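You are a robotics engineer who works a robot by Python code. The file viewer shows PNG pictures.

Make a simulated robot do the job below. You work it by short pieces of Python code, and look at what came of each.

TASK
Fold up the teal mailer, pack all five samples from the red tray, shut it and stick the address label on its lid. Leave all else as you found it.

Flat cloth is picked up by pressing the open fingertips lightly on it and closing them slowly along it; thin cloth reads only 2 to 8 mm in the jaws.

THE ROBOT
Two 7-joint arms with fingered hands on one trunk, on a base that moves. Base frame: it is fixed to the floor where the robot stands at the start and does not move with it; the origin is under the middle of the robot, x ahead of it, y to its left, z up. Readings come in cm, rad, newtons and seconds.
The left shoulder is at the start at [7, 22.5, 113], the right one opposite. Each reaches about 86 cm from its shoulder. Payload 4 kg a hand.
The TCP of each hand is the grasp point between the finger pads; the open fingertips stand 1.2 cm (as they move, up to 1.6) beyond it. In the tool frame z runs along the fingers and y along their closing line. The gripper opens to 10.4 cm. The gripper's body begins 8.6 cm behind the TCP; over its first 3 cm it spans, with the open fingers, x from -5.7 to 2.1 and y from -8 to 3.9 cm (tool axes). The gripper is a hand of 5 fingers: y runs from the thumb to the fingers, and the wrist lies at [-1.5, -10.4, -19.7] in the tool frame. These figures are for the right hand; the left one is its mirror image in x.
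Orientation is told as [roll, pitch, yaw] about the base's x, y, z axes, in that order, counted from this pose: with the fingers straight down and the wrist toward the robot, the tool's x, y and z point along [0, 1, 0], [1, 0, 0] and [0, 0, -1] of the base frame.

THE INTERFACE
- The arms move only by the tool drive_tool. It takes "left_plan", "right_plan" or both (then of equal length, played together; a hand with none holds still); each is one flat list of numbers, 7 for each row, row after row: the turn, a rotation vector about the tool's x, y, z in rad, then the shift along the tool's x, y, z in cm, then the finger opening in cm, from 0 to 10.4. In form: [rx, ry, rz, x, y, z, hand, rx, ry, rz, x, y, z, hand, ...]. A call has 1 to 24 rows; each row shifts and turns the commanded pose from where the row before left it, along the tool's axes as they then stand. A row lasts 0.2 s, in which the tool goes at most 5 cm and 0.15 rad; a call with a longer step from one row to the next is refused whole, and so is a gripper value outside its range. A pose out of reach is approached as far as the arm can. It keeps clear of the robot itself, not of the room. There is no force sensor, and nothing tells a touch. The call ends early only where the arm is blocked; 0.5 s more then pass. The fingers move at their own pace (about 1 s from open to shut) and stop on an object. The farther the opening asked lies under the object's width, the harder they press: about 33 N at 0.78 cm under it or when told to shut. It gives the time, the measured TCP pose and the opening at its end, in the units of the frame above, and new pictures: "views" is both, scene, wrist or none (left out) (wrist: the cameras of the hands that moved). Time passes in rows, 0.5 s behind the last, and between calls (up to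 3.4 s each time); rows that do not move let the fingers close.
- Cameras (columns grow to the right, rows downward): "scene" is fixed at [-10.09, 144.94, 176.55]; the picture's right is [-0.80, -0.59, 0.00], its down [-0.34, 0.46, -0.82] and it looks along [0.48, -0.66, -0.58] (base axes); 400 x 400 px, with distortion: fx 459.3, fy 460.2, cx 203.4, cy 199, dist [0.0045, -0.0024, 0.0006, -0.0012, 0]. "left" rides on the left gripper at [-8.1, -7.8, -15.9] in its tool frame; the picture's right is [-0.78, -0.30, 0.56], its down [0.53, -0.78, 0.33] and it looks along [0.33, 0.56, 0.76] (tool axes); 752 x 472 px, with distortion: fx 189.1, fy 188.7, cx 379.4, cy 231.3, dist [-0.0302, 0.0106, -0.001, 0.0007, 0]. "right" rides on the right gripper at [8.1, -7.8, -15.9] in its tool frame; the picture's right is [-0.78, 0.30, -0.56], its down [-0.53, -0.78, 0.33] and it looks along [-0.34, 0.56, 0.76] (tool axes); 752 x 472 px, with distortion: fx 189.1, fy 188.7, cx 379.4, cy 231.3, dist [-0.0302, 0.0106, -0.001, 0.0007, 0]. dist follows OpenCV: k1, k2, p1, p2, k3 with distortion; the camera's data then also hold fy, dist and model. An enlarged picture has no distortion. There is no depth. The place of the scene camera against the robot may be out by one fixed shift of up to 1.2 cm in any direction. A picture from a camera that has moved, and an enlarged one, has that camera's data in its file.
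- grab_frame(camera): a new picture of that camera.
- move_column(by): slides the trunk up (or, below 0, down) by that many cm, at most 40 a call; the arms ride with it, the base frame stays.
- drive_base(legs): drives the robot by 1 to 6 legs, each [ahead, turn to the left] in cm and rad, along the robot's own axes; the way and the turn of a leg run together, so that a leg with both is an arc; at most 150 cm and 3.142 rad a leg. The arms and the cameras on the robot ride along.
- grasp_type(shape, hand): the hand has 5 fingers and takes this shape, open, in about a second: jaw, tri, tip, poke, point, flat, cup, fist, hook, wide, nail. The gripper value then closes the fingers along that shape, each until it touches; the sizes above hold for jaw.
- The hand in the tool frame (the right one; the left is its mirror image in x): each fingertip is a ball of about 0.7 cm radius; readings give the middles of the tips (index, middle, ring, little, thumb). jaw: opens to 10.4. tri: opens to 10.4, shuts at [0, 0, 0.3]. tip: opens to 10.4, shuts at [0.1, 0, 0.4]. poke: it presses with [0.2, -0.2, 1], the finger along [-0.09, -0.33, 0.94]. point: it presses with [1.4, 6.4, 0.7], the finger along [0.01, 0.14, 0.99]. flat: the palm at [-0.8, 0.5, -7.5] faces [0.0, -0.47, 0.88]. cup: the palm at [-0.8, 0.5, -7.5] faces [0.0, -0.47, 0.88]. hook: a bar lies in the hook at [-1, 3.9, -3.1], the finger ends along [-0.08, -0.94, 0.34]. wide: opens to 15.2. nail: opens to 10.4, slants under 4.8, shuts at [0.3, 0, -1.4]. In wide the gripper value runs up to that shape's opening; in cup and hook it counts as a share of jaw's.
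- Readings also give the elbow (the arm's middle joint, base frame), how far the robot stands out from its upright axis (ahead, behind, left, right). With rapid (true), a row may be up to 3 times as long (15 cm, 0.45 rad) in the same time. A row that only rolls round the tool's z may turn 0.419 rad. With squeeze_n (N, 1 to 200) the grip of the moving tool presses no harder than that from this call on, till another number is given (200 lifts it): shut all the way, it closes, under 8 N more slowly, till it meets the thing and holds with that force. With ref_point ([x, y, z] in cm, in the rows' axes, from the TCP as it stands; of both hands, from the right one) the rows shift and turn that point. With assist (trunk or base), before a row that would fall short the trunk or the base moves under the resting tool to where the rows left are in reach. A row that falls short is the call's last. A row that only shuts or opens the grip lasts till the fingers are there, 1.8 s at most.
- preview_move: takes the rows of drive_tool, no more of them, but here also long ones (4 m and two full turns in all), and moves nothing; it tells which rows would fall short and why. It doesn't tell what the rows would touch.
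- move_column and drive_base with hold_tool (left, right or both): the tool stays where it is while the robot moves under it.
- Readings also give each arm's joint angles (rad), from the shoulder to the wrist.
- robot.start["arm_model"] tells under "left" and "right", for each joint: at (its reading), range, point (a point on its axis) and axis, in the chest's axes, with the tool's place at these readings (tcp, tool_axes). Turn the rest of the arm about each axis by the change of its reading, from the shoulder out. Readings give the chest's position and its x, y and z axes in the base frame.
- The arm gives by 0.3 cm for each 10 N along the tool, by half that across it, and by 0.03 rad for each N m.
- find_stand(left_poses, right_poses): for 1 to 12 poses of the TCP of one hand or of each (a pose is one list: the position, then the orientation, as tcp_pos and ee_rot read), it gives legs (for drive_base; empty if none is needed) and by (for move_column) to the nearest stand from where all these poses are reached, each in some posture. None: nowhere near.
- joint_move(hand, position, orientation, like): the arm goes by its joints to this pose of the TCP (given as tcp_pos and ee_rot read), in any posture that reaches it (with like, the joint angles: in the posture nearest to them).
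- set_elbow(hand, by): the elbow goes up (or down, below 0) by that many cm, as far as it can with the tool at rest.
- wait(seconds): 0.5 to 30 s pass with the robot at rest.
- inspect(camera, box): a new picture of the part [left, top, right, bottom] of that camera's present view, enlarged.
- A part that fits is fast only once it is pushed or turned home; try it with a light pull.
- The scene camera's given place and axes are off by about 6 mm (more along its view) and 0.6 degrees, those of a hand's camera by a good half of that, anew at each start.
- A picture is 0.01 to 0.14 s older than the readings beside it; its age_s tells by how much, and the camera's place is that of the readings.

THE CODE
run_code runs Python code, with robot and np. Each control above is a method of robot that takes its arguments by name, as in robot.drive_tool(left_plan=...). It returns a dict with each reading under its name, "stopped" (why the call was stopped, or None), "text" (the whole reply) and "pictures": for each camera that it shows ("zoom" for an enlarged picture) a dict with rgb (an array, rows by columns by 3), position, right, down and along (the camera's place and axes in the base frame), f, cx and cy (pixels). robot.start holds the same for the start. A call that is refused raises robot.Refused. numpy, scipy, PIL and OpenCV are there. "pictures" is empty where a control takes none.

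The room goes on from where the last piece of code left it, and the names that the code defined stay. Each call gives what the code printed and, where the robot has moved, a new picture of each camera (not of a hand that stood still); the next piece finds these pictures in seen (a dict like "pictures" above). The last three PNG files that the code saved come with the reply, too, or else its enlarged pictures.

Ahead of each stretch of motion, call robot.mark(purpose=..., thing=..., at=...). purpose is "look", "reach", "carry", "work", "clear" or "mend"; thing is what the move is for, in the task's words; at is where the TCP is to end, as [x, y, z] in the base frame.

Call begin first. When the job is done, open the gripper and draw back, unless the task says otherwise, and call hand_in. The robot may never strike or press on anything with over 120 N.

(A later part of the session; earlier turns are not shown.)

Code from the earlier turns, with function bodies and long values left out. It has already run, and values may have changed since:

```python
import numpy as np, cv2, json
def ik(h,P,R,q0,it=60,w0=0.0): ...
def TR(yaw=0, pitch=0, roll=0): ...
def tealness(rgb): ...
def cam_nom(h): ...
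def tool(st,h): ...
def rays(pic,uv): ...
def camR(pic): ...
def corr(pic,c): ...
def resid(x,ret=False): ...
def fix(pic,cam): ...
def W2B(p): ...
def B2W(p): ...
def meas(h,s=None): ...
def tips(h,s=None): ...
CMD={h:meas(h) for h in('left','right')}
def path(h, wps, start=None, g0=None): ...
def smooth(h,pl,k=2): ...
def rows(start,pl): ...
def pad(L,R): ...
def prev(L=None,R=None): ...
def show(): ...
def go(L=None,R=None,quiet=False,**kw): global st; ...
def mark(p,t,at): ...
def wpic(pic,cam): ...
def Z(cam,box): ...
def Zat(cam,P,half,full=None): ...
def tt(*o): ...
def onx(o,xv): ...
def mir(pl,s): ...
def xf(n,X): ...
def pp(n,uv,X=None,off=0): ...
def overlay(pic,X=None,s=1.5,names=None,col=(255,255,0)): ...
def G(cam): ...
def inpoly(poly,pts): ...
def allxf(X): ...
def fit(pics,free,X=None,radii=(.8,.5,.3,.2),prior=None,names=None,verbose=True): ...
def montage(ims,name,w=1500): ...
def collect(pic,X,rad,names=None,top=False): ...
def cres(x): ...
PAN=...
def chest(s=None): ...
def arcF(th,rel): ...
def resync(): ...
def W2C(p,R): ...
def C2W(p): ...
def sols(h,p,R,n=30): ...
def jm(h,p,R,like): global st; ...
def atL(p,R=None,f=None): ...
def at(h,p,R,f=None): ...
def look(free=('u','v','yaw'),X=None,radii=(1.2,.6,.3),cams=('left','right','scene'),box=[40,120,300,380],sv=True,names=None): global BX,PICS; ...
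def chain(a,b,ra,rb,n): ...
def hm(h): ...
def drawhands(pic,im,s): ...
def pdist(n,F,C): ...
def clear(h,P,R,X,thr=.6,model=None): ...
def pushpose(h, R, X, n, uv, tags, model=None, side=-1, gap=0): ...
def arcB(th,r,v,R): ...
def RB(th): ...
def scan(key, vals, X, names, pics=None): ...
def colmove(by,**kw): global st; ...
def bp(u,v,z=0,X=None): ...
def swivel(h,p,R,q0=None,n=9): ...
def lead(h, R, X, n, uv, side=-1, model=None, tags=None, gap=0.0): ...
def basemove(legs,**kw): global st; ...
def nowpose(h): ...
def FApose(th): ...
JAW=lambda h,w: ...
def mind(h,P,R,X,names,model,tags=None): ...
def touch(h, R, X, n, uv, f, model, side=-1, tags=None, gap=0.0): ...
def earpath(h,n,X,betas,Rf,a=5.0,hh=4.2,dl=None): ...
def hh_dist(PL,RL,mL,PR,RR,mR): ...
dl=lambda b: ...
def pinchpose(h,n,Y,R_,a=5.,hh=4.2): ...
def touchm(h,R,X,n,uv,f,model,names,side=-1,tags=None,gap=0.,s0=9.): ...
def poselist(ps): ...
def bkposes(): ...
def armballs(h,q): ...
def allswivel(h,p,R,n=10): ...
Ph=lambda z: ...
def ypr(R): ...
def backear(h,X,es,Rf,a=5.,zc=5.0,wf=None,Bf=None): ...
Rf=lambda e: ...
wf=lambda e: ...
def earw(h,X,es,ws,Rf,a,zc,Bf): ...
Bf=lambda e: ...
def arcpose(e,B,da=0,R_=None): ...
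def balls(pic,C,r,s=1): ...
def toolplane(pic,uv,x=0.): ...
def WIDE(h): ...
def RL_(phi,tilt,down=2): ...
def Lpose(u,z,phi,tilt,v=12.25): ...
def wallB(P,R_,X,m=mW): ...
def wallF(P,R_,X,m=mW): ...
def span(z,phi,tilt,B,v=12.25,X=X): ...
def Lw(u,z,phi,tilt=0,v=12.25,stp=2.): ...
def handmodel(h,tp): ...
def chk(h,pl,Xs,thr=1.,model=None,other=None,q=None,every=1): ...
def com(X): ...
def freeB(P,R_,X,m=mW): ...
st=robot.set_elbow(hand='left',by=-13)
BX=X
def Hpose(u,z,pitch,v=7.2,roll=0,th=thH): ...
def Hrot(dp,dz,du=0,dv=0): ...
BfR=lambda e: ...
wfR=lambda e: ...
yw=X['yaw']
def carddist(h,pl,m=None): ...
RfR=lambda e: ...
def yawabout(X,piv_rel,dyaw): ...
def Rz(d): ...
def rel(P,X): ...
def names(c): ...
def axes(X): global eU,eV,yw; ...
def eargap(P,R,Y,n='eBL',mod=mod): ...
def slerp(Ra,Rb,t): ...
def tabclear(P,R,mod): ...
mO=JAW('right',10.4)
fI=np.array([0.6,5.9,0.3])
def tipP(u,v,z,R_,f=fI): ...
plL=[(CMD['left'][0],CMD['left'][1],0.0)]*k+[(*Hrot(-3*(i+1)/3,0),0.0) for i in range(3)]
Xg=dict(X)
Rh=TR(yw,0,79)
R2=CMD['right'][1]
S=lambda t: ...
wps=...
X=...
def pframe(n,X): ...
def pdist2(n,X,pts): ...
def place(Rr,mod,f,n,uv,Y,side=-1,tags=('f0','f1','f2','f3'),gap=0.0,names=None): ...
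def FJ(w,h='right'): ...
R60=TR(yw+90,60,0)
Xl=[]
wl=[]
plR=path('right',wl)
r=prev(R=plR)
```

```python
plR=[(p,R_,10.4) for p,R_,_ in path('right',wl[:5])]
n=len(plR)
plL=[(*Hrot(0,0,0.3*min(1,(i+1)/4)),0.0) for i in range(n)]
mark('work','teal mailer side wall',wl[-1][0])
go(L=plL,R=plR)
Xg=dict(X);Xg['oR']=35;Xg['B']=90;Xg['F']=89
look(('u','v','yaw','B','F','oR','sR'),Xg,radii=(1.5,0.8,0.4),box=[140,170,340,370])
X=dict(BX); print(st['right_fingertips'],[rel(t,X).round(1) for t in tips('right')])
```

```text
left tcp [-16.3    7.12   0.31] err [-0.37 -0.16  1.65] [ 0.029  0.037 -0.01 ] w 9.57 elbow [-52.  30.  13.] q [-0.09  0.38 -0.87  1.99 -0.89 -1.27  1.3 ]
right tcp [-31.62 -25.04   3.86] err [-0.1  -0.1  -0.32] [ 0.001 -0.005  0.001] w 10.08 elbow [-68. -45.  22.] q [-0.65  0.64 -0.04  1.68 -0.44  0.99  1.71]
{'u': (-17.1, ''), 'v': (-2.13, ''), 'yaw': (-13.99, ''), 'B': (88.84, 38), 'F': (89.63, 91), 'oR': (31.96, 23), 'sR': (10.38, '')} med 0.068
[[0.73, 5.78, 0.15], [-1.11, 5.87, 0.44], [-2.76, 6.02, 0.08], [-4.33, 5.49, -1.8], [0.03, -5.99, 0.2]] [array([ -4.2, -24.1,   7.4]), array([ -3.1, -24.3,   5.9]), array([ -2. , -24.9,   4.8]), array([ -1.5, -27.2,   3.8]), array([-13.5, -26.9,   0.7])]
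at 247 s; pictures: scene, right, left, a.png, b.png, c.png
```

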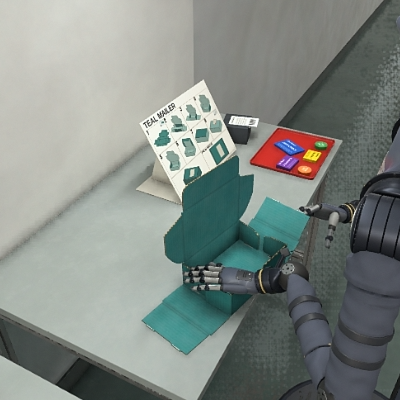

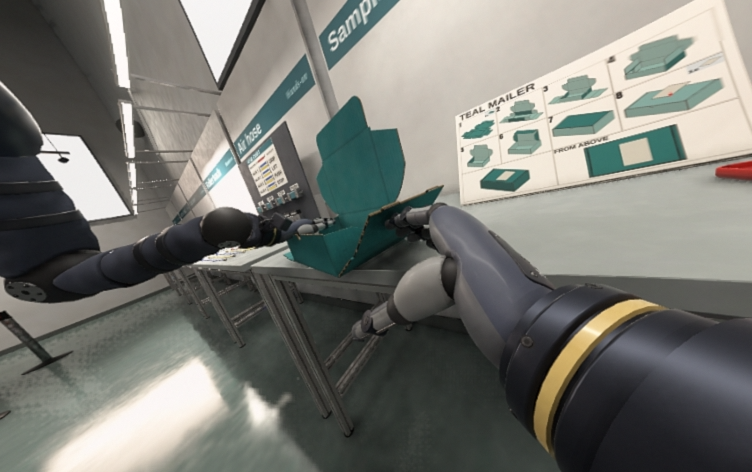

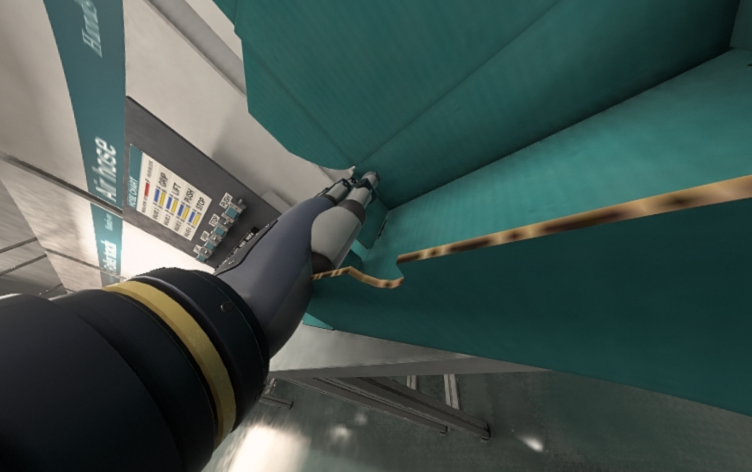

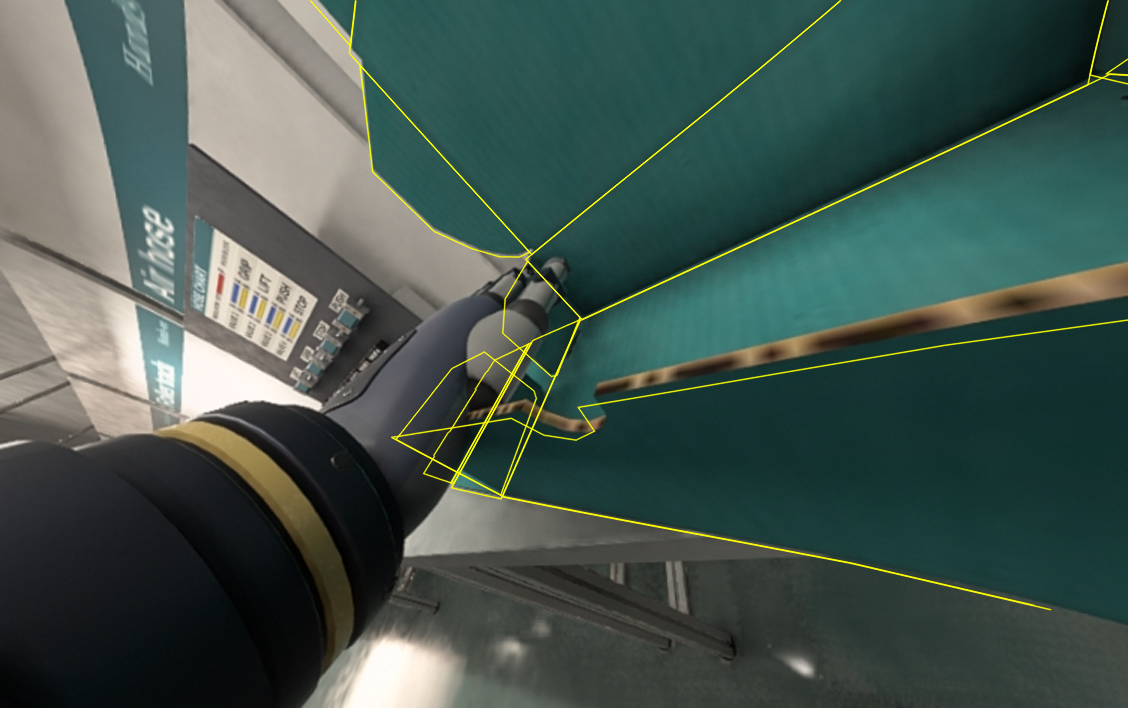

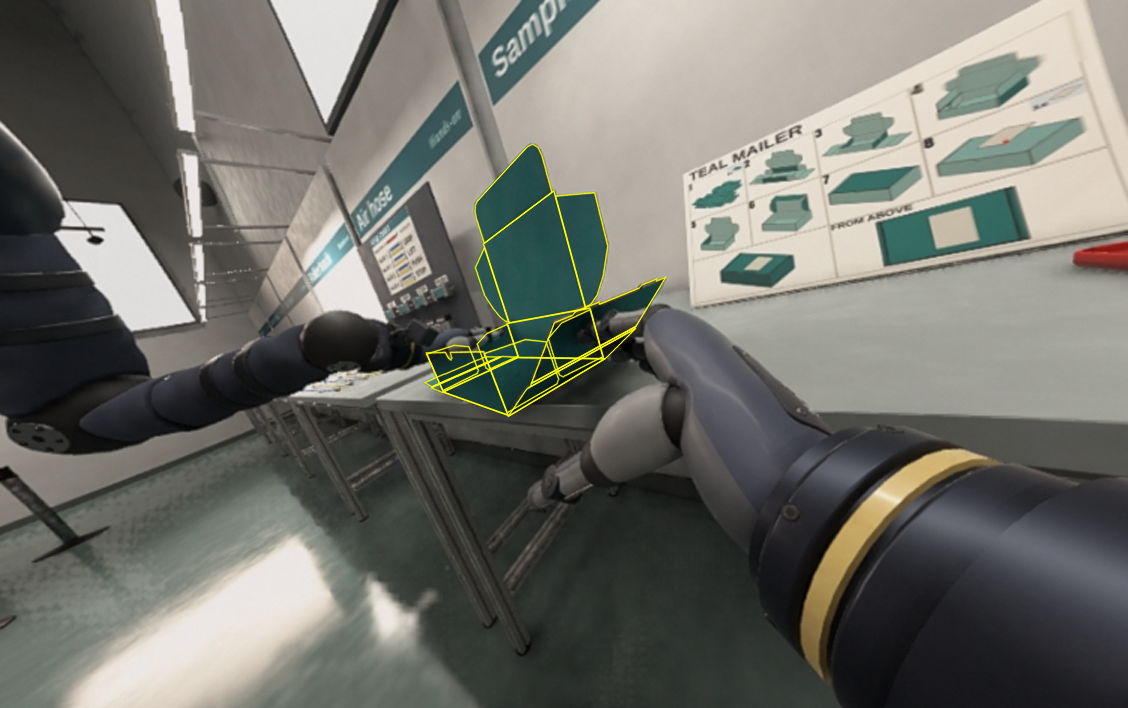

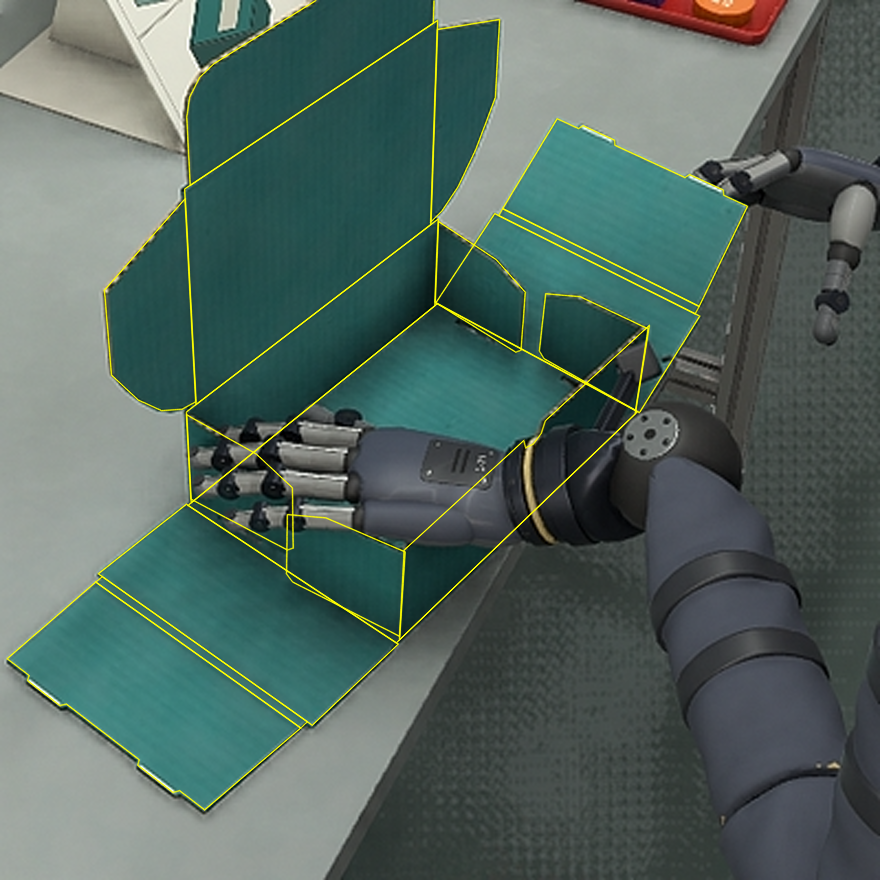

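```python
axes(X)
def rollpose(h,X,th,phi,d,thumb,u0=-2.0):
    s=-1 if h=='right' else 1; o_,s_,i_=('oR','sR','iR') if h=='right' else ('oL','sL','iL')
    Y=dict(X);Y[o_]=th;Y[s_]=min(phi/2,90);Y[i_]=phi-Y[s_]
    o,ex,ey,ez=pframe(i_,Y)
    Fp=pp(i_,(u0,s*(20.66+d)),Y)-ez*0.8; Fr=rel(Fp,X)
    Tr=np.array([u0,s*(12.54+0.085+0.72+thumb[0]),thumb[1]])
    dv=Fr-Tr; w=np.hypot(dv[1],dv[2])-1.5; pit=np.degrees(np.arctan2(dv[2],-s*dv[1]))
    Rr=TR(X['yaw']-s*90,pit,0); w=min(w,10.4)
    Pp=Fp-Rr@np.array([0,0.7+w/2,0.35])
    return Pp,Rr,w,Y,pit
wl2=[];Xl=[]
for th,ph,dd in ((42,12,5.0),(52,14,4.8),(62,17,4.6),(72,20,4.5),(81,24,4.5)):
    Y=dict(X);Y['oR']=th;Y['sR']=ph/2;Y['iR']=ph/2
    t=np.clip((th+5-8)/76,0,1); Rr_=slerp(Rh,TR(yw+90,57,0),t)
    f=fI*(1-t)+FJ(10.4)*t; u=-4.4+2.4*np.clip((th+5-20)/60,0,1)
    Pp=place(Rr_,mO,f,'iR',(u,-20.66-dd),Y)
    Xl.append(Y);wl2.append((Pp,Rr_,10.4,5))
for th,ph,dd,tb_ in ((88,32,4.6,(3.8,3.5)),(90,50,4.7,(1.5,4.6)),(90,70,4.8,(0.1,5.3))):
    Pp,Rr_,w,Y,pit=rollpose('right',X,th,ph,dd,tb_); Xl.append(Y); wl2.append((Pp,Rr_,w,1.6))
for (Pp,Rr_,w,_),Y in zip(wl2,Xl):
    m_=JAW('right',w)
    print(Y['oR'],Y['sR']+Y['iR'],rel(Pp,X).round(1),ypr(Rr_),round(w,1),tabclear(Pp,Rr_,m_),clear('right',Pp,Rr_,Y,0.8,m_))
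plR=path('right',wl2); print(len(plR))
r=prev(R=plR); print(r['text'][:300])
```

```text
42 12.0 [ -7.2 -24.7   5.2] [59.7 59.7 41.5] 10.4 (np.float64(5.06), 'palm') iR:f0v0.0
52 14.0 [ -6.  -23.2   6.2] [64.5 60.2 30.2] 10.4 (np.float64(6.1), 'palm') iR:f0v0.0
62 17.0 [ -4.6 -21.3   7.1] [68.8 59.7 19. ] 10.4 (np.float64(3.91), 'th') iR:f0v0.0
72 20.0 [ -3.1 -19.2   7.7] [73.  58.4  7.8] 10.4 (np.float64(1.86), 'th') iR:f0v0.0
81 24.0 [ -2.3 -17.    8.1] [76. 57.  0.] 10.4 (np.float64(1.93), 'th') iR:f0v0.0
88 32.0 [ -2.  -14.4   8.3] [76.  56.5  0. ] 9.5 (np.float64(2.59), 'th') iR:f0v-0.2
90 50.0 [ -2.  -12.3   8.5] [76.  52.4  0. ] 7.7 (np.float64(3.7), 'th') iR:f0v-0.2
90 70.0 [ -2.  -10.9   8.2] [76.  44.2  0. ] 6.1 (np.float64(4.39), 'th') eFR:thv0.2 oR:thv-0.0 iR:f0v-0.3
16
n 16 k 1 every row is in reach
right fingertips at the last pose, as now bent (base frame): [[34.4, 60.1, 98.0], [36.2, 60.2, 97.9], [37.7, 59.8, 98.3], [39.2, 58.1, 99.2], [34.4, 51.6, 89.8]]
every row is in reach
right fingertips at the last pose, as now bent (base frame): [[34.4, 60.1, 98.0], [36.2, 60.2, 97.9], [37.7, 59.8, 98.3], [39.2, 58.1, 99.2], [34.4, 51.6, 89.8]]
at 247 s; pictures: scene
```

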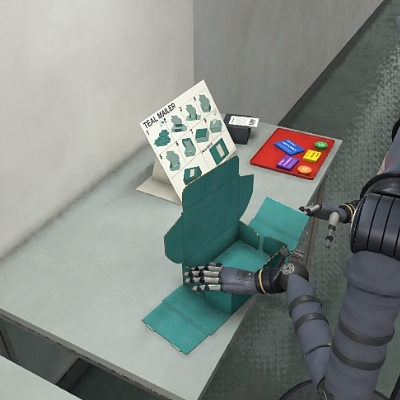

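```python
plR=[(p,R_,10.4) for p,R_,_ in path('right',wl2[:5])]
go(R=plR)
Xg=dict(X);Xg['oR']=80;Xg['sR']=12;Xg['iR']=12
look(('u','v','yaw','B','F','oR','sR'),Xg,radii=(2,1.0,0.4),box=[140,170,340,370])
X=dict(BX); print(st['right_fingertips'],[rel(t,X).round(1) for t in tips('right')])
```

```text
left tcp [-16.31   7.11   0.29] err [-0.38 -0.17  1.63] [ 0.028  0.039 -0.013] w 0.02 elbow [-52.  30.  13.] q [-0.09  0.38 -0.87  1.99 -0.89 -1.27  1.29]
right tcp [-23.43 -18.13   7.95] err [-0.03 -0.01 -0.12] [ 0.001 -0.009  0.004] w 10.38 elbow [-57. -45.  18.] q [-0.2   0.63 -0.19  1.71 -0.83  1.16  1.32]
{'u': (-17.07, ''), 'v': (-2.13, ''), 'yaw': (-13.95, ''), 'B': (88.59, 32), 'F': (90.84, 63), 'oR': (85.7, 18), 'sR': (2.42, '')} med 0.068
[[0.62, 5.86, 0.32], [-1.11, 5.87, 0.44], [-2.76, 6.02, 0.08], [-4.33, 5.59, -1.82], [0.03, -5.99, 0.2]] [array([ -3. , -13.6,  12.7]), array([ -1.3, -13.5,  12.7]), array([  0.4, -13.7,  13. ]), array([  2. , -15.5,  13.7]), array([ -2.3, -20.1,   2.8])]
at 250 s; pictures: scene, right, left, a.png, b.png, c.png
```

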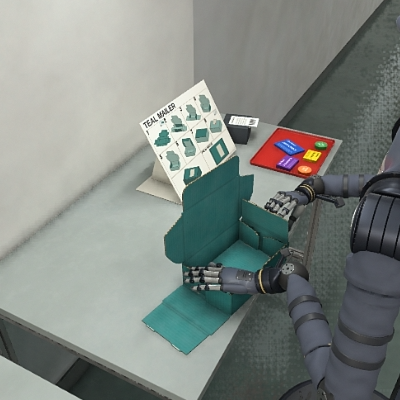

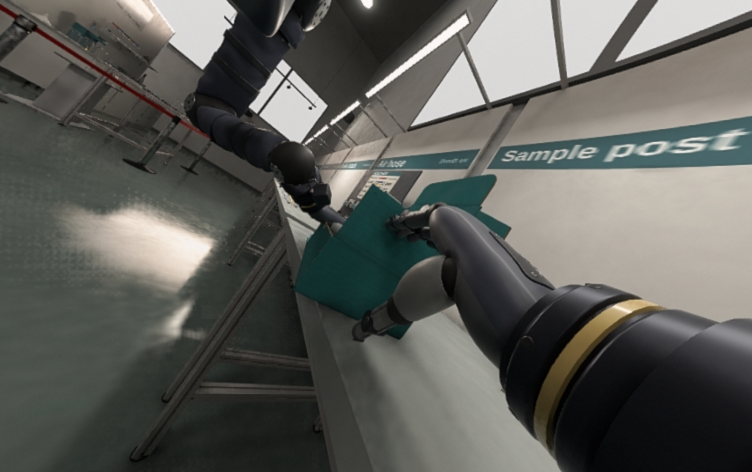

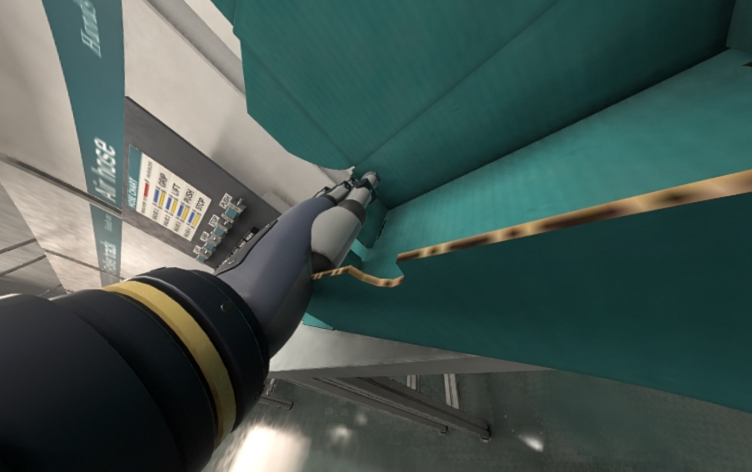

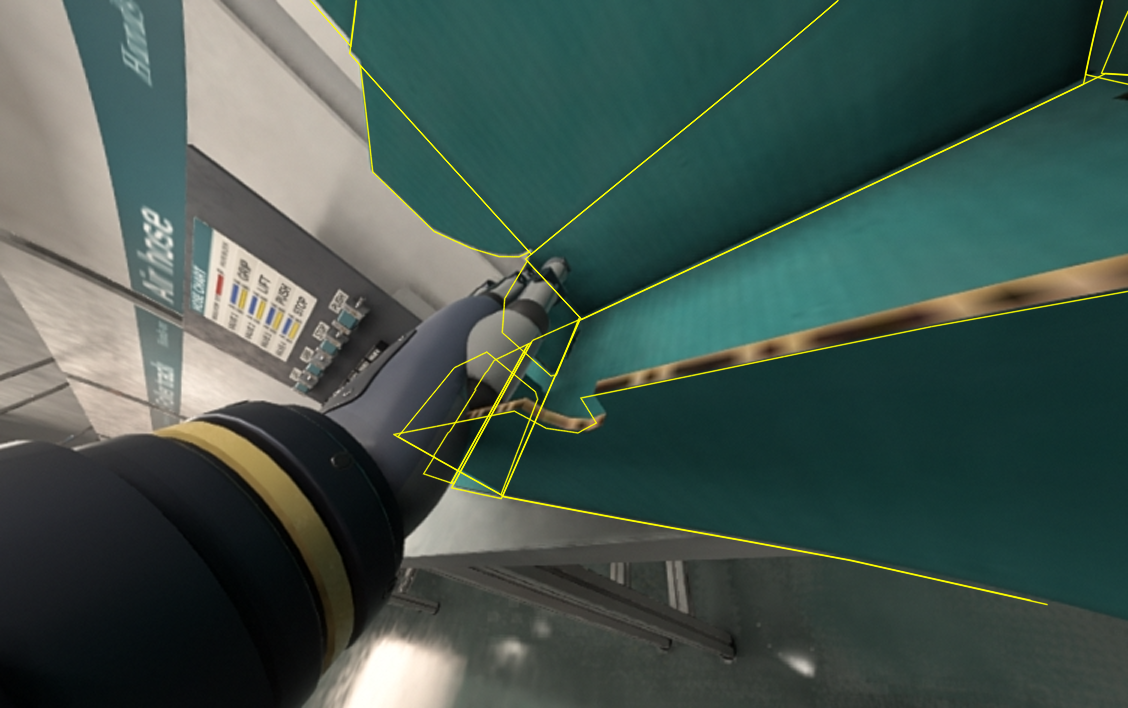

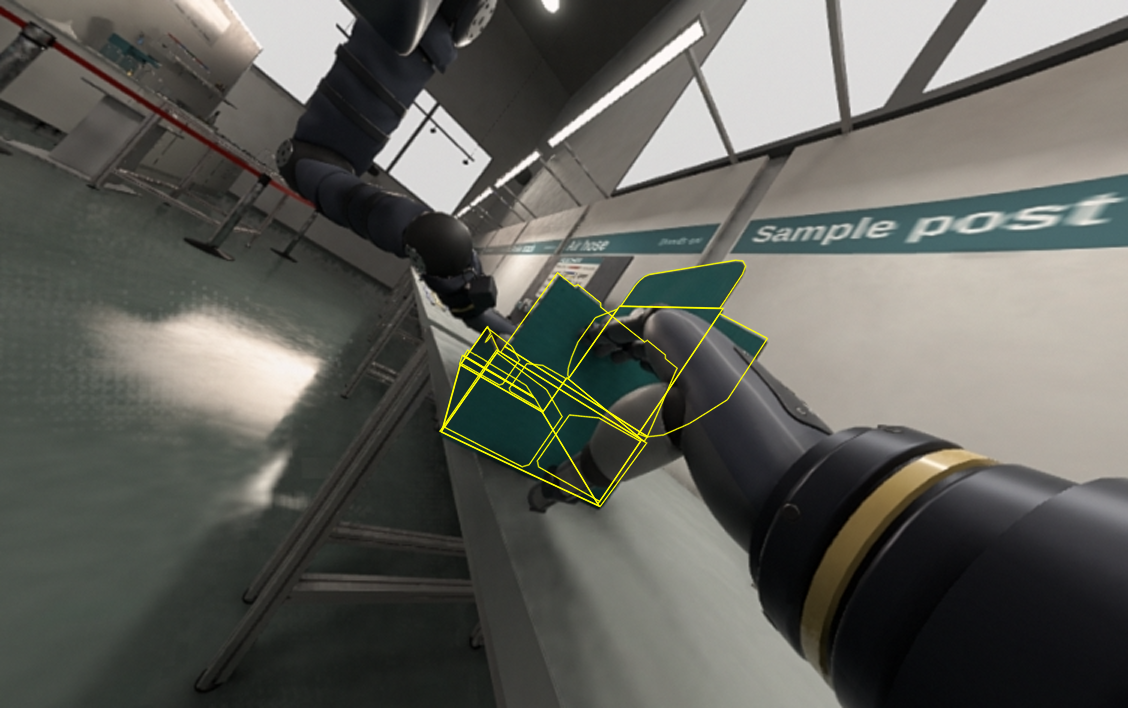

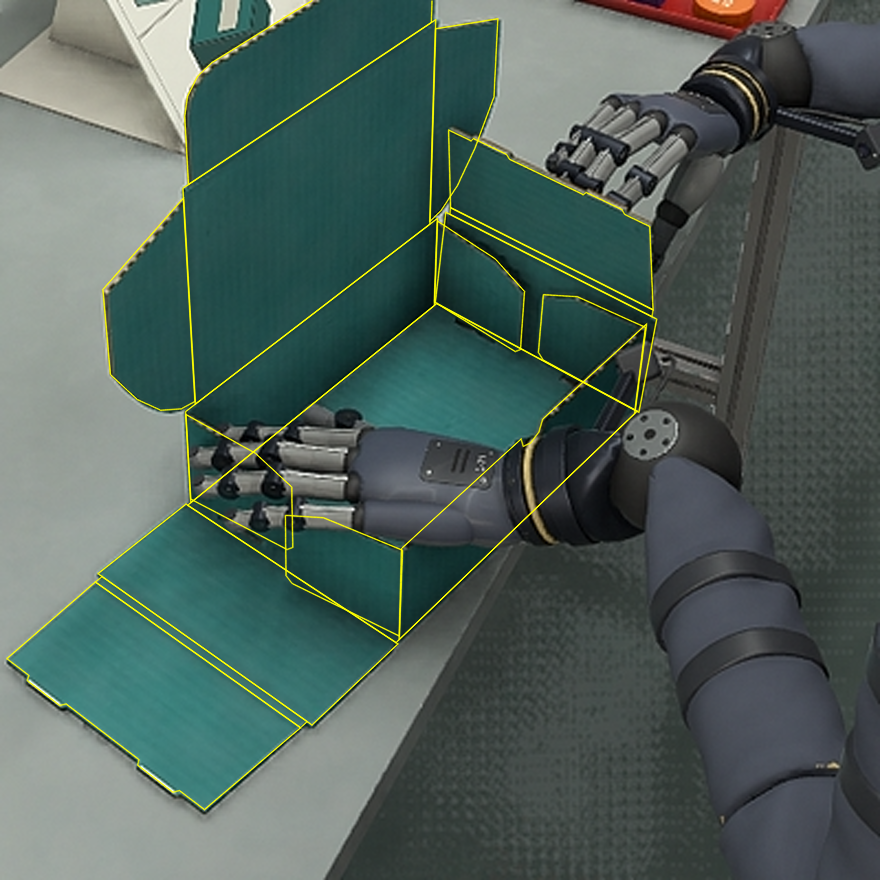

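```python
axes(X)
wl3=[]
for th,ph,dd,tb_ in ((90,25,4.6,(4.4,3.3)),(90,38,4.6,(2.8,3.9)),(90,52,4.7,(1.3,4.6)),(90,70,4.8,(0.1,5.3))):
    Pp,Rr_,w,Y,pit=rollpose('right',X,th,ph,dd,tb_); wl3.append((Pp,Rr_,w,1.3)); print(rel(Pp,X).round(1),round(w,1),round(pit))
plR=path('right',wl3); n=len(plR); print(n)
plL=[(*Hrot(0,0,-0.13*min(1,(i+1)/2)),0.0) for i in range(n)]
go(L=plL,R=plR)
Xg=dict(X);Xg['oR']=90;Xg['sR']=45;Xg['iR']=35
look(('u','v','yaw','B','F','oR','sR','iR'),Xg,radii=(2,1.0,0.4),box=[180,190,310,320])
X=dict(BX); print(st['right_fingertips'],[rel(t,X).round(1) for t in tips('right')])
```

```text
[ -2.  -14.7   8.3] 10.0 55
[ -2.  -13.4   8.4] 8.9 55
[ -2.  -12.1   8.4] 7.6 52
[ -2.  -10.9   8.2] 6.1 44
7
left tcp [-16.28   7.35   0.26] err [-0.23  0.04  1.6 ] [ 0.027  0.043 -0.01 ] w 0.02 elbow [-52.  30.  13.] q [-0.1   0.38 -0.87  2.   -0.89 -1.27  1.29]
right tcp [-21.66 -12.32   8.13] err [-0.02 -0.06 -0.11] [-0.    -0.007 -0.001] w 5.78 elbow [-53. -46.  18.] q [-0.07  0.68 -0.4   1.89 -1.14  0.86  1.63]
{'u': (-16.67, ''), 'v': (-1.97, ''), 'yaw': (-11.93, ''), 'B': (89.45, 30), 'F': (89.0, 78), 'oR': (89.77, 68), 'sR': (65.7, ''), 'iR': (3.49, 68)} med 0.068
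[[0.67, 3.73, 0.39], [-1.12, 3.64, 0.37], [-2.84, 3.79, 0.05], [-4.25, 3.95, -1.2], [0.01, -3.72, 0.35]] [array([-3.3, -8.2, 10.5]), array([-1.5, -8.3, 10.4]), array([ 0.2, -8.5, 10.8]), array([ 1.5, -9.3, 11.8]), array([ -2.8, -13.6,   5.3])]
at 252 s; pictures: scene, right, a.png, b.png, c.png
```

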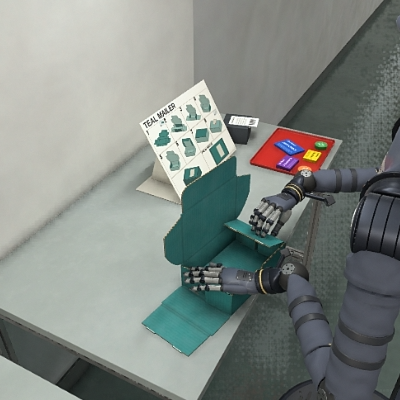

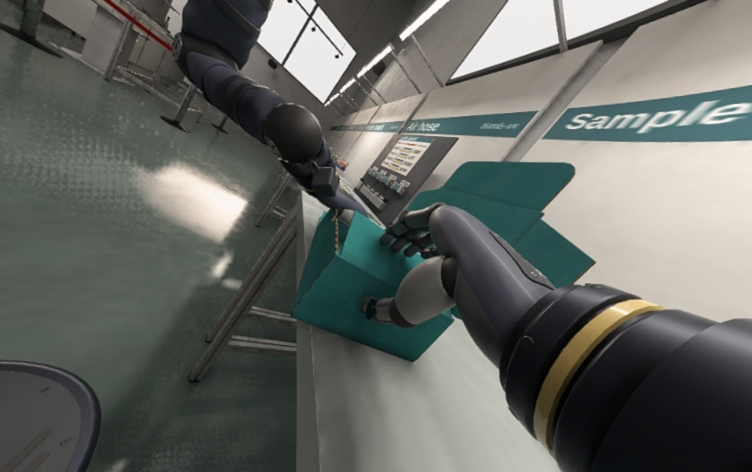

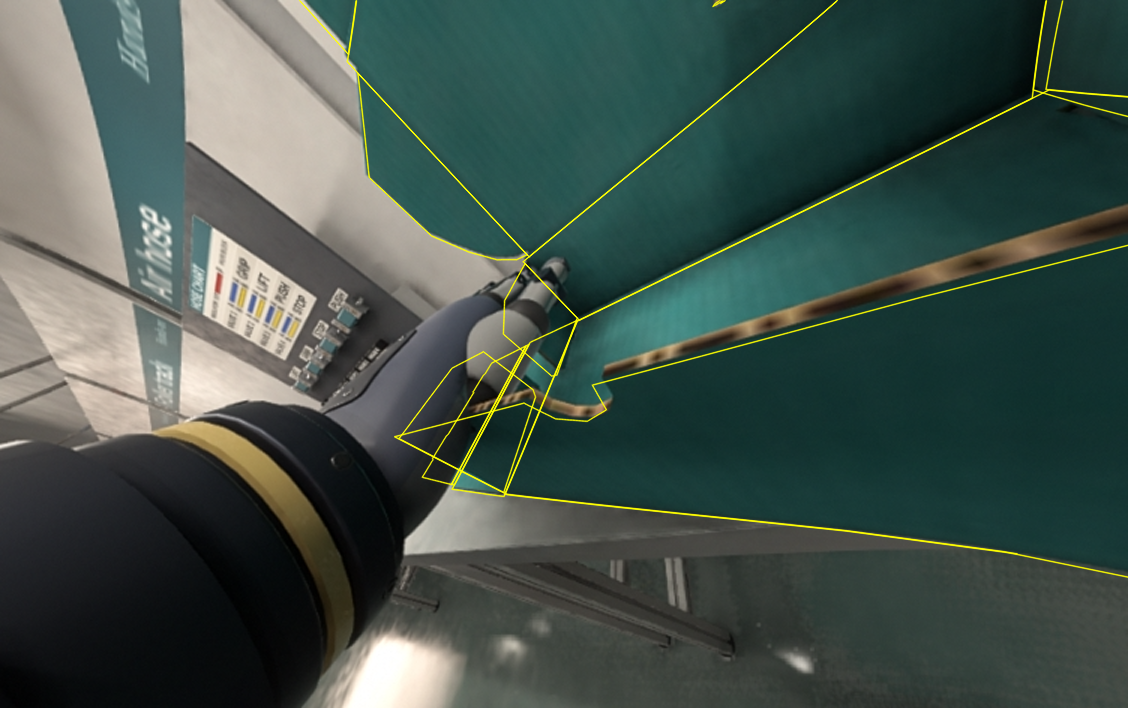

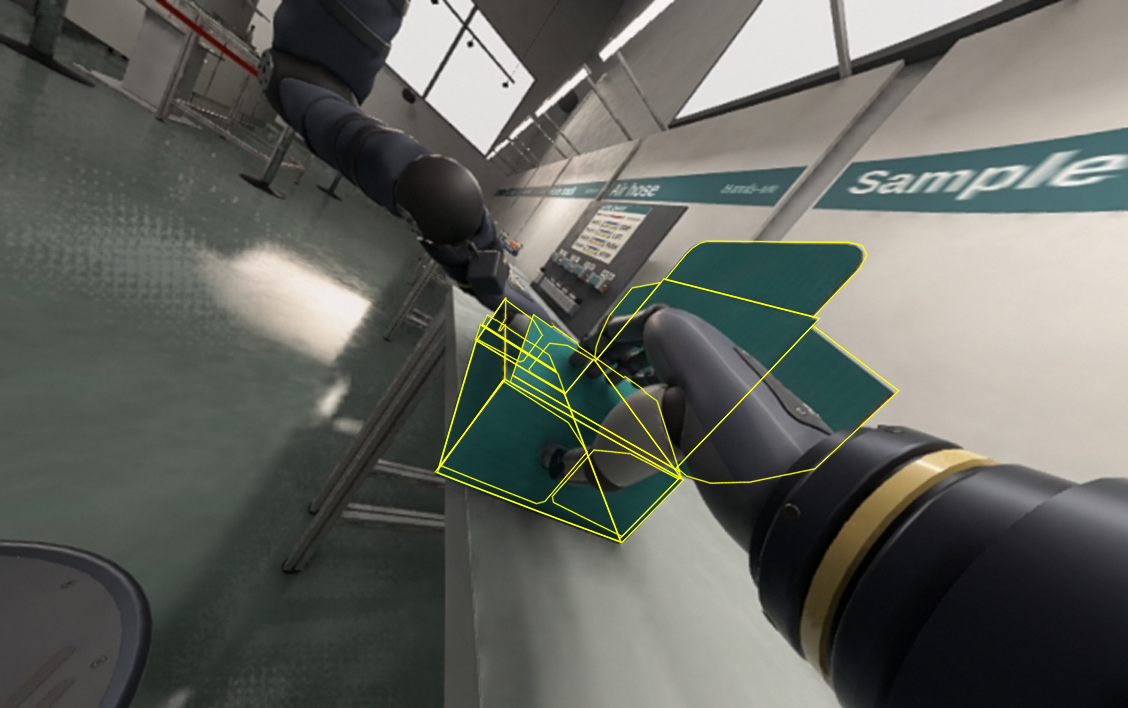

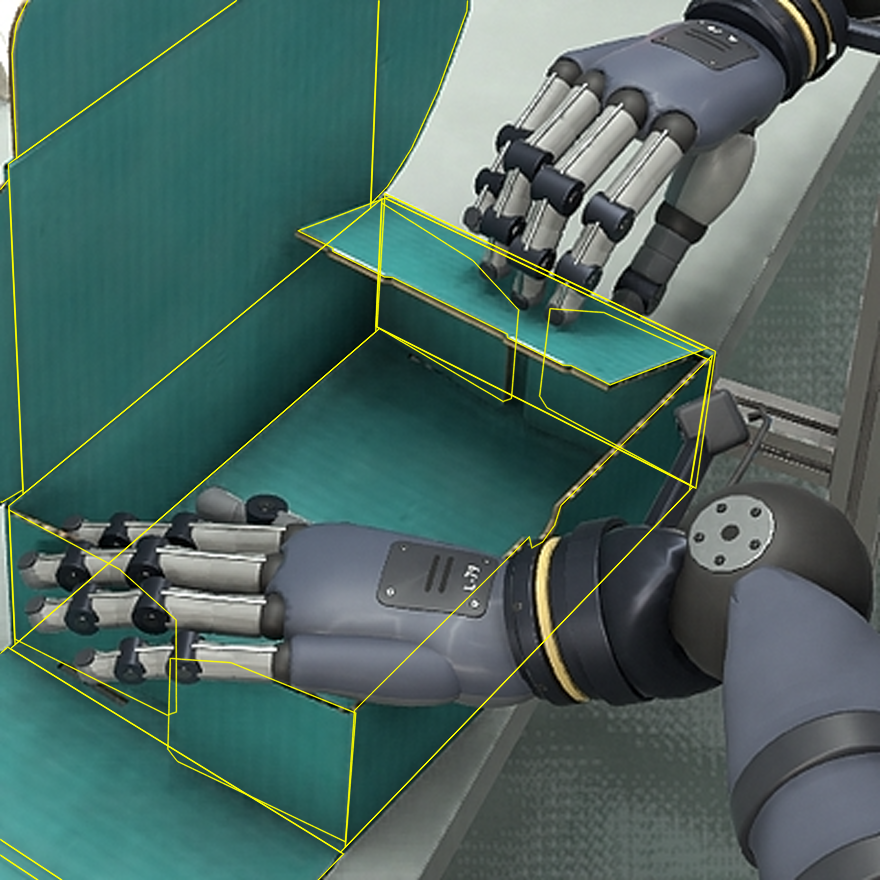

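```python
axes(X)
wl3=[]
for th,ph,dd,tb_ in ((90,90,4.6,(0,5.4)),(90,110,4.5,(0,5.3)),(90,130,4.4,(0,4.9)),(90,150,4.3,(0,4.1))):
    Pp,Rr_,w,Y,pit=rollpose('right',X,th,ph,dd,tb_,u0=-2.4); wl3.append((Pp,Rr_,w,1.3)); print(rel(Pp,X).round(1),round(w,1),round(pit),clear('right',Pp,Rr_,Y,0.5,JAW('right',w)))
plR=path('right',wl3); n=len(plR); print(n)
r=prev(R=plR); print(r['text'][:40])
if 'every row' in r['text']:
    go(R=plR)
    Xg=dict(X);Xg['oR']=90;Xg['sR']=90;Xg['iR']=60
    look(('u','v','yaw','B','F','oR','iR'),Xg,radii=(1.5,0.8,0.4),box=[180,190,310,320])
    X=dict(BX); print(st['right_fingertips'],[rel(t,X).round(1) for t in tips('right')])
```

```text
[ -2.4 -10.6   7.5] 5.3 32 eFR:thv0.1 oR:thv-0.1 iR:f0v-0.3
[ -2.4 -10.5   6.6] 4.6 19 eFR:thv0.1 oR:thv-0.1 iR:f1v-0.2
[ -2.4 -10.8   5.7] 3.8 10 eFR:thv0.1 oR:thv-0.1 iR:f0v-0.3
[ -2.4 -11.2   4.7] 2.7 7 eFR:thv0.1 oR:thv-0.1 iR:f0v-0.2
7
n 7 k 1 every row is in reach
right fingertips at the last pose, as now bent (base frame): [[34.7, 59.3, 90.6], [36.4, 59.3, 90.6], [38.1, 59.2, 91.0], [39.6, 59.2, 92.2], [34.9, 51.9, 89.8]]
every row is in reach
right fingertips a
left tcp [-16.29   7.37   0.26] err [-0.23  0.06  1.6 ] [ 0.029  0.041 -0.005] w 0.02 elbow [-52.  30.  13.] q [-0.1   0.38 -0.87  1.99 -0.89 -1.27  1.29]
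right tcp [-21.15 -12.35   4.82] err [0.19 0.13 0.13] [ 0.004 -0.013 -0.001] w 3.53 elbow [-44. -47.  21.] q [ 0.34  0.74 -0.79  2.04 -1.99  1.02  2.54]
{'u': (-16.46, ''), 'v': (-2.17, ''), 'yaw': (-10.85, ''), 'B': (88.66, 24), 'F': (88.95, 82), 'oR': (93.42, 41), 'iR': (49.99, 47)} med 0.072
[[0.61, 2.36, 0.41], [-1.16, 2.67, 0.49], [-2.75, 2.36, 0.06], [-4.2, 2.47, -1.12], [0.06, -2.13, 0.2]] [array([-3.3, -8.5,  4.7]), array([-1.5, -8.2,  4.7]), array([ 0.1, -8.6,  5.1]), array([ 1.5, -8.6,  6.3]), array([ -2.8, -13. ,   4.4])]
at 254 s; pictures: scene, right, a.png, b.png, c.png
```

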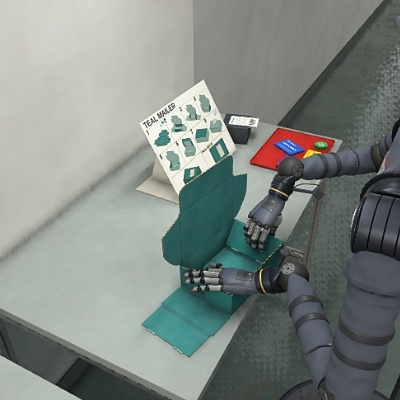

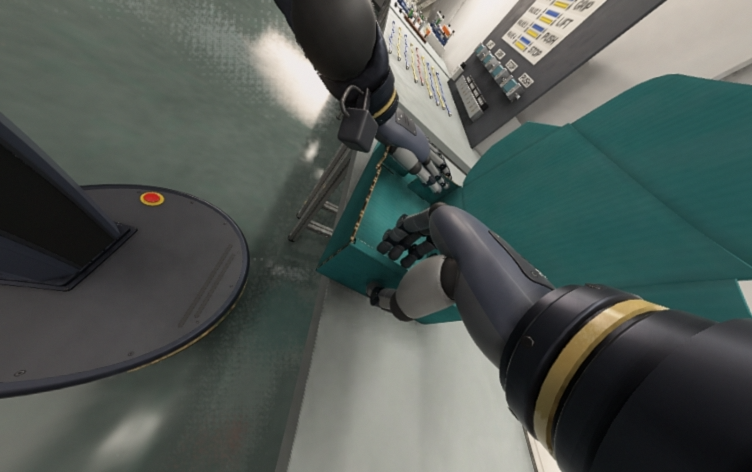

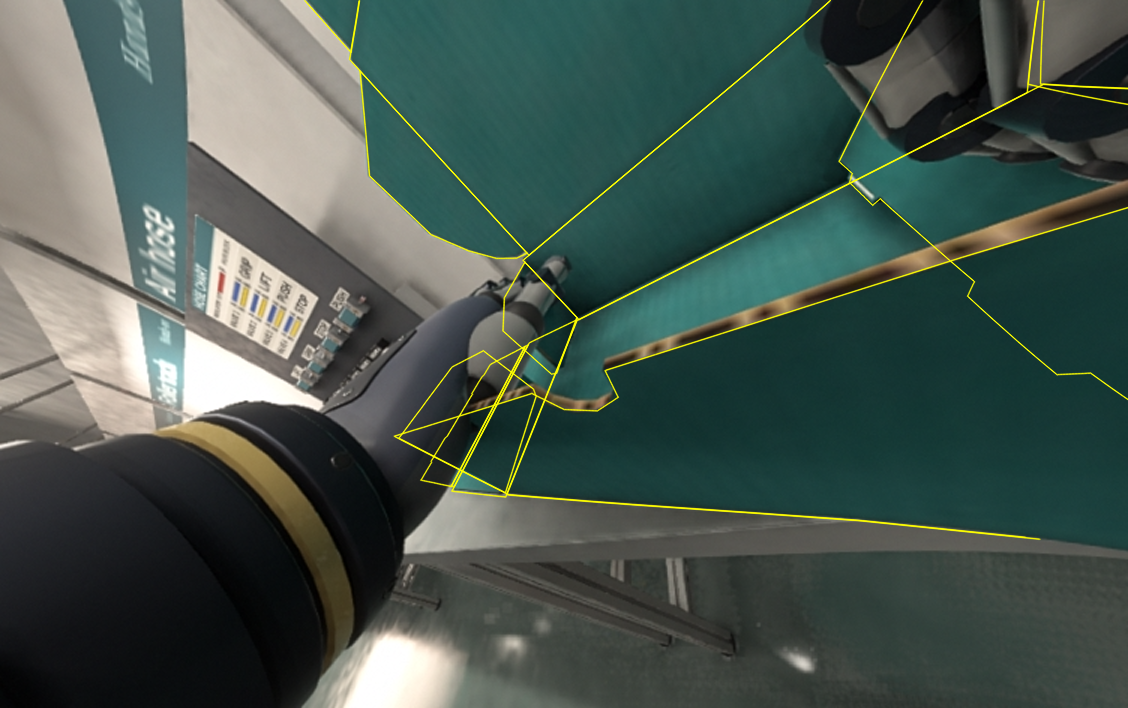

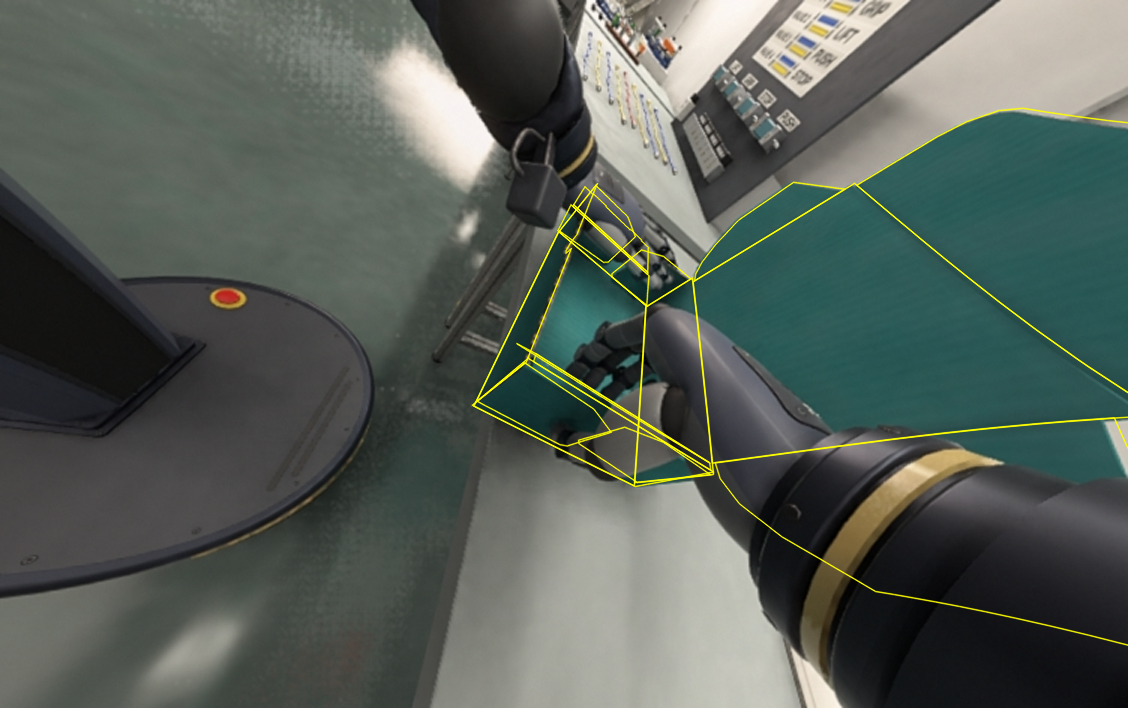

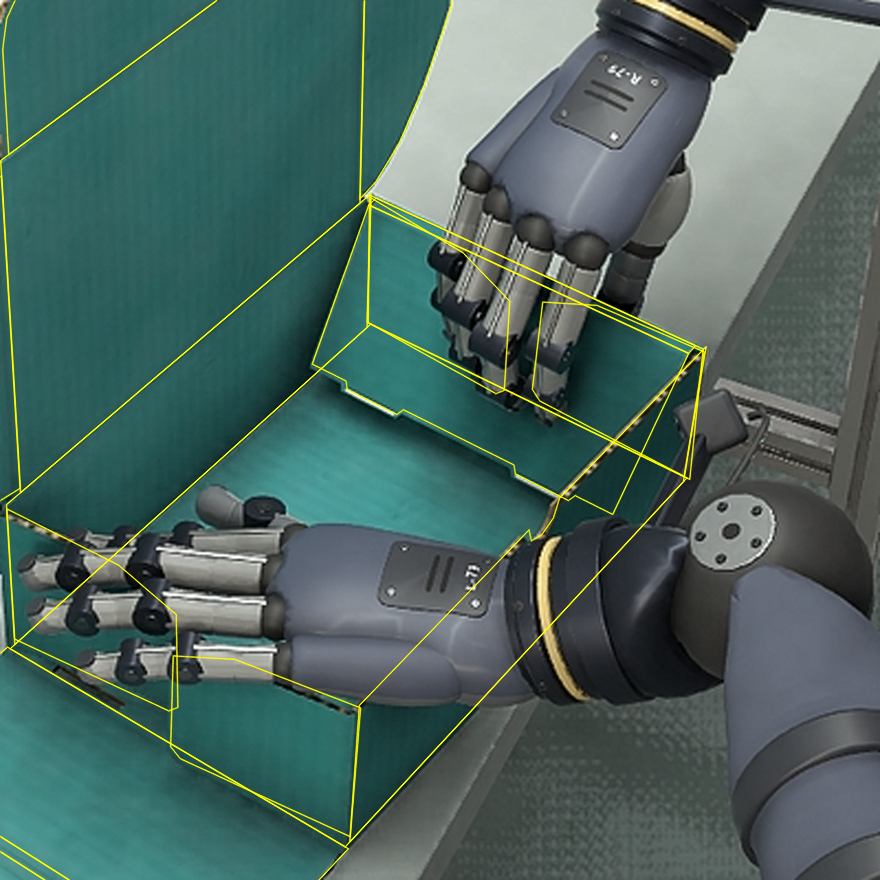

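```python
axes(X)
wl3=[]
Pp,Rr_,w,Y,pit=rollpose('right',X,90,163,4.2,(0,3.7),u0=-2.5); wl3.append((Pp,Rr_,w-0.3,0.6)); print(rel(Pp,X).round(1),w,pit)
Rv=TR(yw+90,2,0)
wl3.append((bp(-2.5,-12.25,3.5,X),Rv,0.0,0.6))
plR=path('right',wl3); plR+= [plR[-1]]*2; print([(tuple(rel(p,X).round(1)),round(g,1)) for p,_,g in plR])
r=prev(R=plR); print(r['text'][:40])
if 'every row' in r['text']:
    go(R=plR)
    Xg=dict(X);Xg['oR']=90;Xg['sR']=90;Xg['iR']=85
    look(('u','v','yaw','B','F','oR','iR'),Xg,radii=(1.0,0.6,0.3),box=[190,210,300,320])
    X=dict(BX); print(st['right_fingertips'],[rel(t,X).round(1) for t in tips('right')])
```

```text
[ -2.5 -11.7   4.2] 1.8644807804409118 6.149474461491676
[((np.float64(-2.7), np.float64(-11.4), np.float64(4.5)), np.float64(2.1)), ((np.float64(-2.5), np.float64(-11.7), np.float64(4.2)), np.float64(1.6)), ((np.float64(-2.5), np.float64(-12.0), np.float64(3.9)), np.float64(0.8)), ((np.float64(-2.5), np.float64(-12.2), np.float64(3.5)), np.float64(0.0)), ((np.float64(-2.5), np.float64(-12.2), np.float64(3.5)), np.float64(0.0)), ((np.float64(-2.5), np.float64(-12.2), np.float64(3.5)), np.float64(0.0))]
n 6 k 1 every row is in reach
right fingertips at the last pose, as now bent (base frame): [[34.9, 56.7, 89.2], [36.6, 56.9, 89.1], [38.2, 56.6, 89.5], [39.7, 56.5, 90.7], [35.4, 52.3, 89.1]]
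every row is in reach
right fingertips a
left tcp [-16.34   7.41   0.19] err [-0.29  0.1   1.53] [ 0.029  0.04  -0.003] w 0.02 elbow [-52.  30.  13.] q [-0.09  0.37 -0.87  1.99 -0.89 -1.27  1.29]
right tcp [-21.24 -13.34   4.09] err [-0.02  0.39  0.59] [ 0.02  -0.011  0.006] w 2.51 elbow [-43. -47.  21.] q [ 0.37  0.74 -0.81  2.02 -2.    1.08  2.54]
{'u': (-16.41, ''), 'v': (-2.24, ''), 'yaw': (-10.68, ''), 'B': (88.47, 28), 'F': (88.46, 81), 'oR': (92.71, 43), 'iR': (93.23, 10)} med 0.051
[[0.65, 1.88, 0.29], [-1.11, 2.01, 0.29], [-2.77, 1.86, -0.01], [-4.22, 1.9, -1.2], [0.11, -1.17, 0.13]] [array([-3.3, -9.9,  3.9]), array([-1.6, -9.8,  3.9]), array([ 0.1, -9.9,  4.2]), array([  1.5, -10. ,   5.4]), array([ -2.8, -13. ,   3.9])]
at 256 s; pictures: scene, right, a.png, b.png, c.png
```

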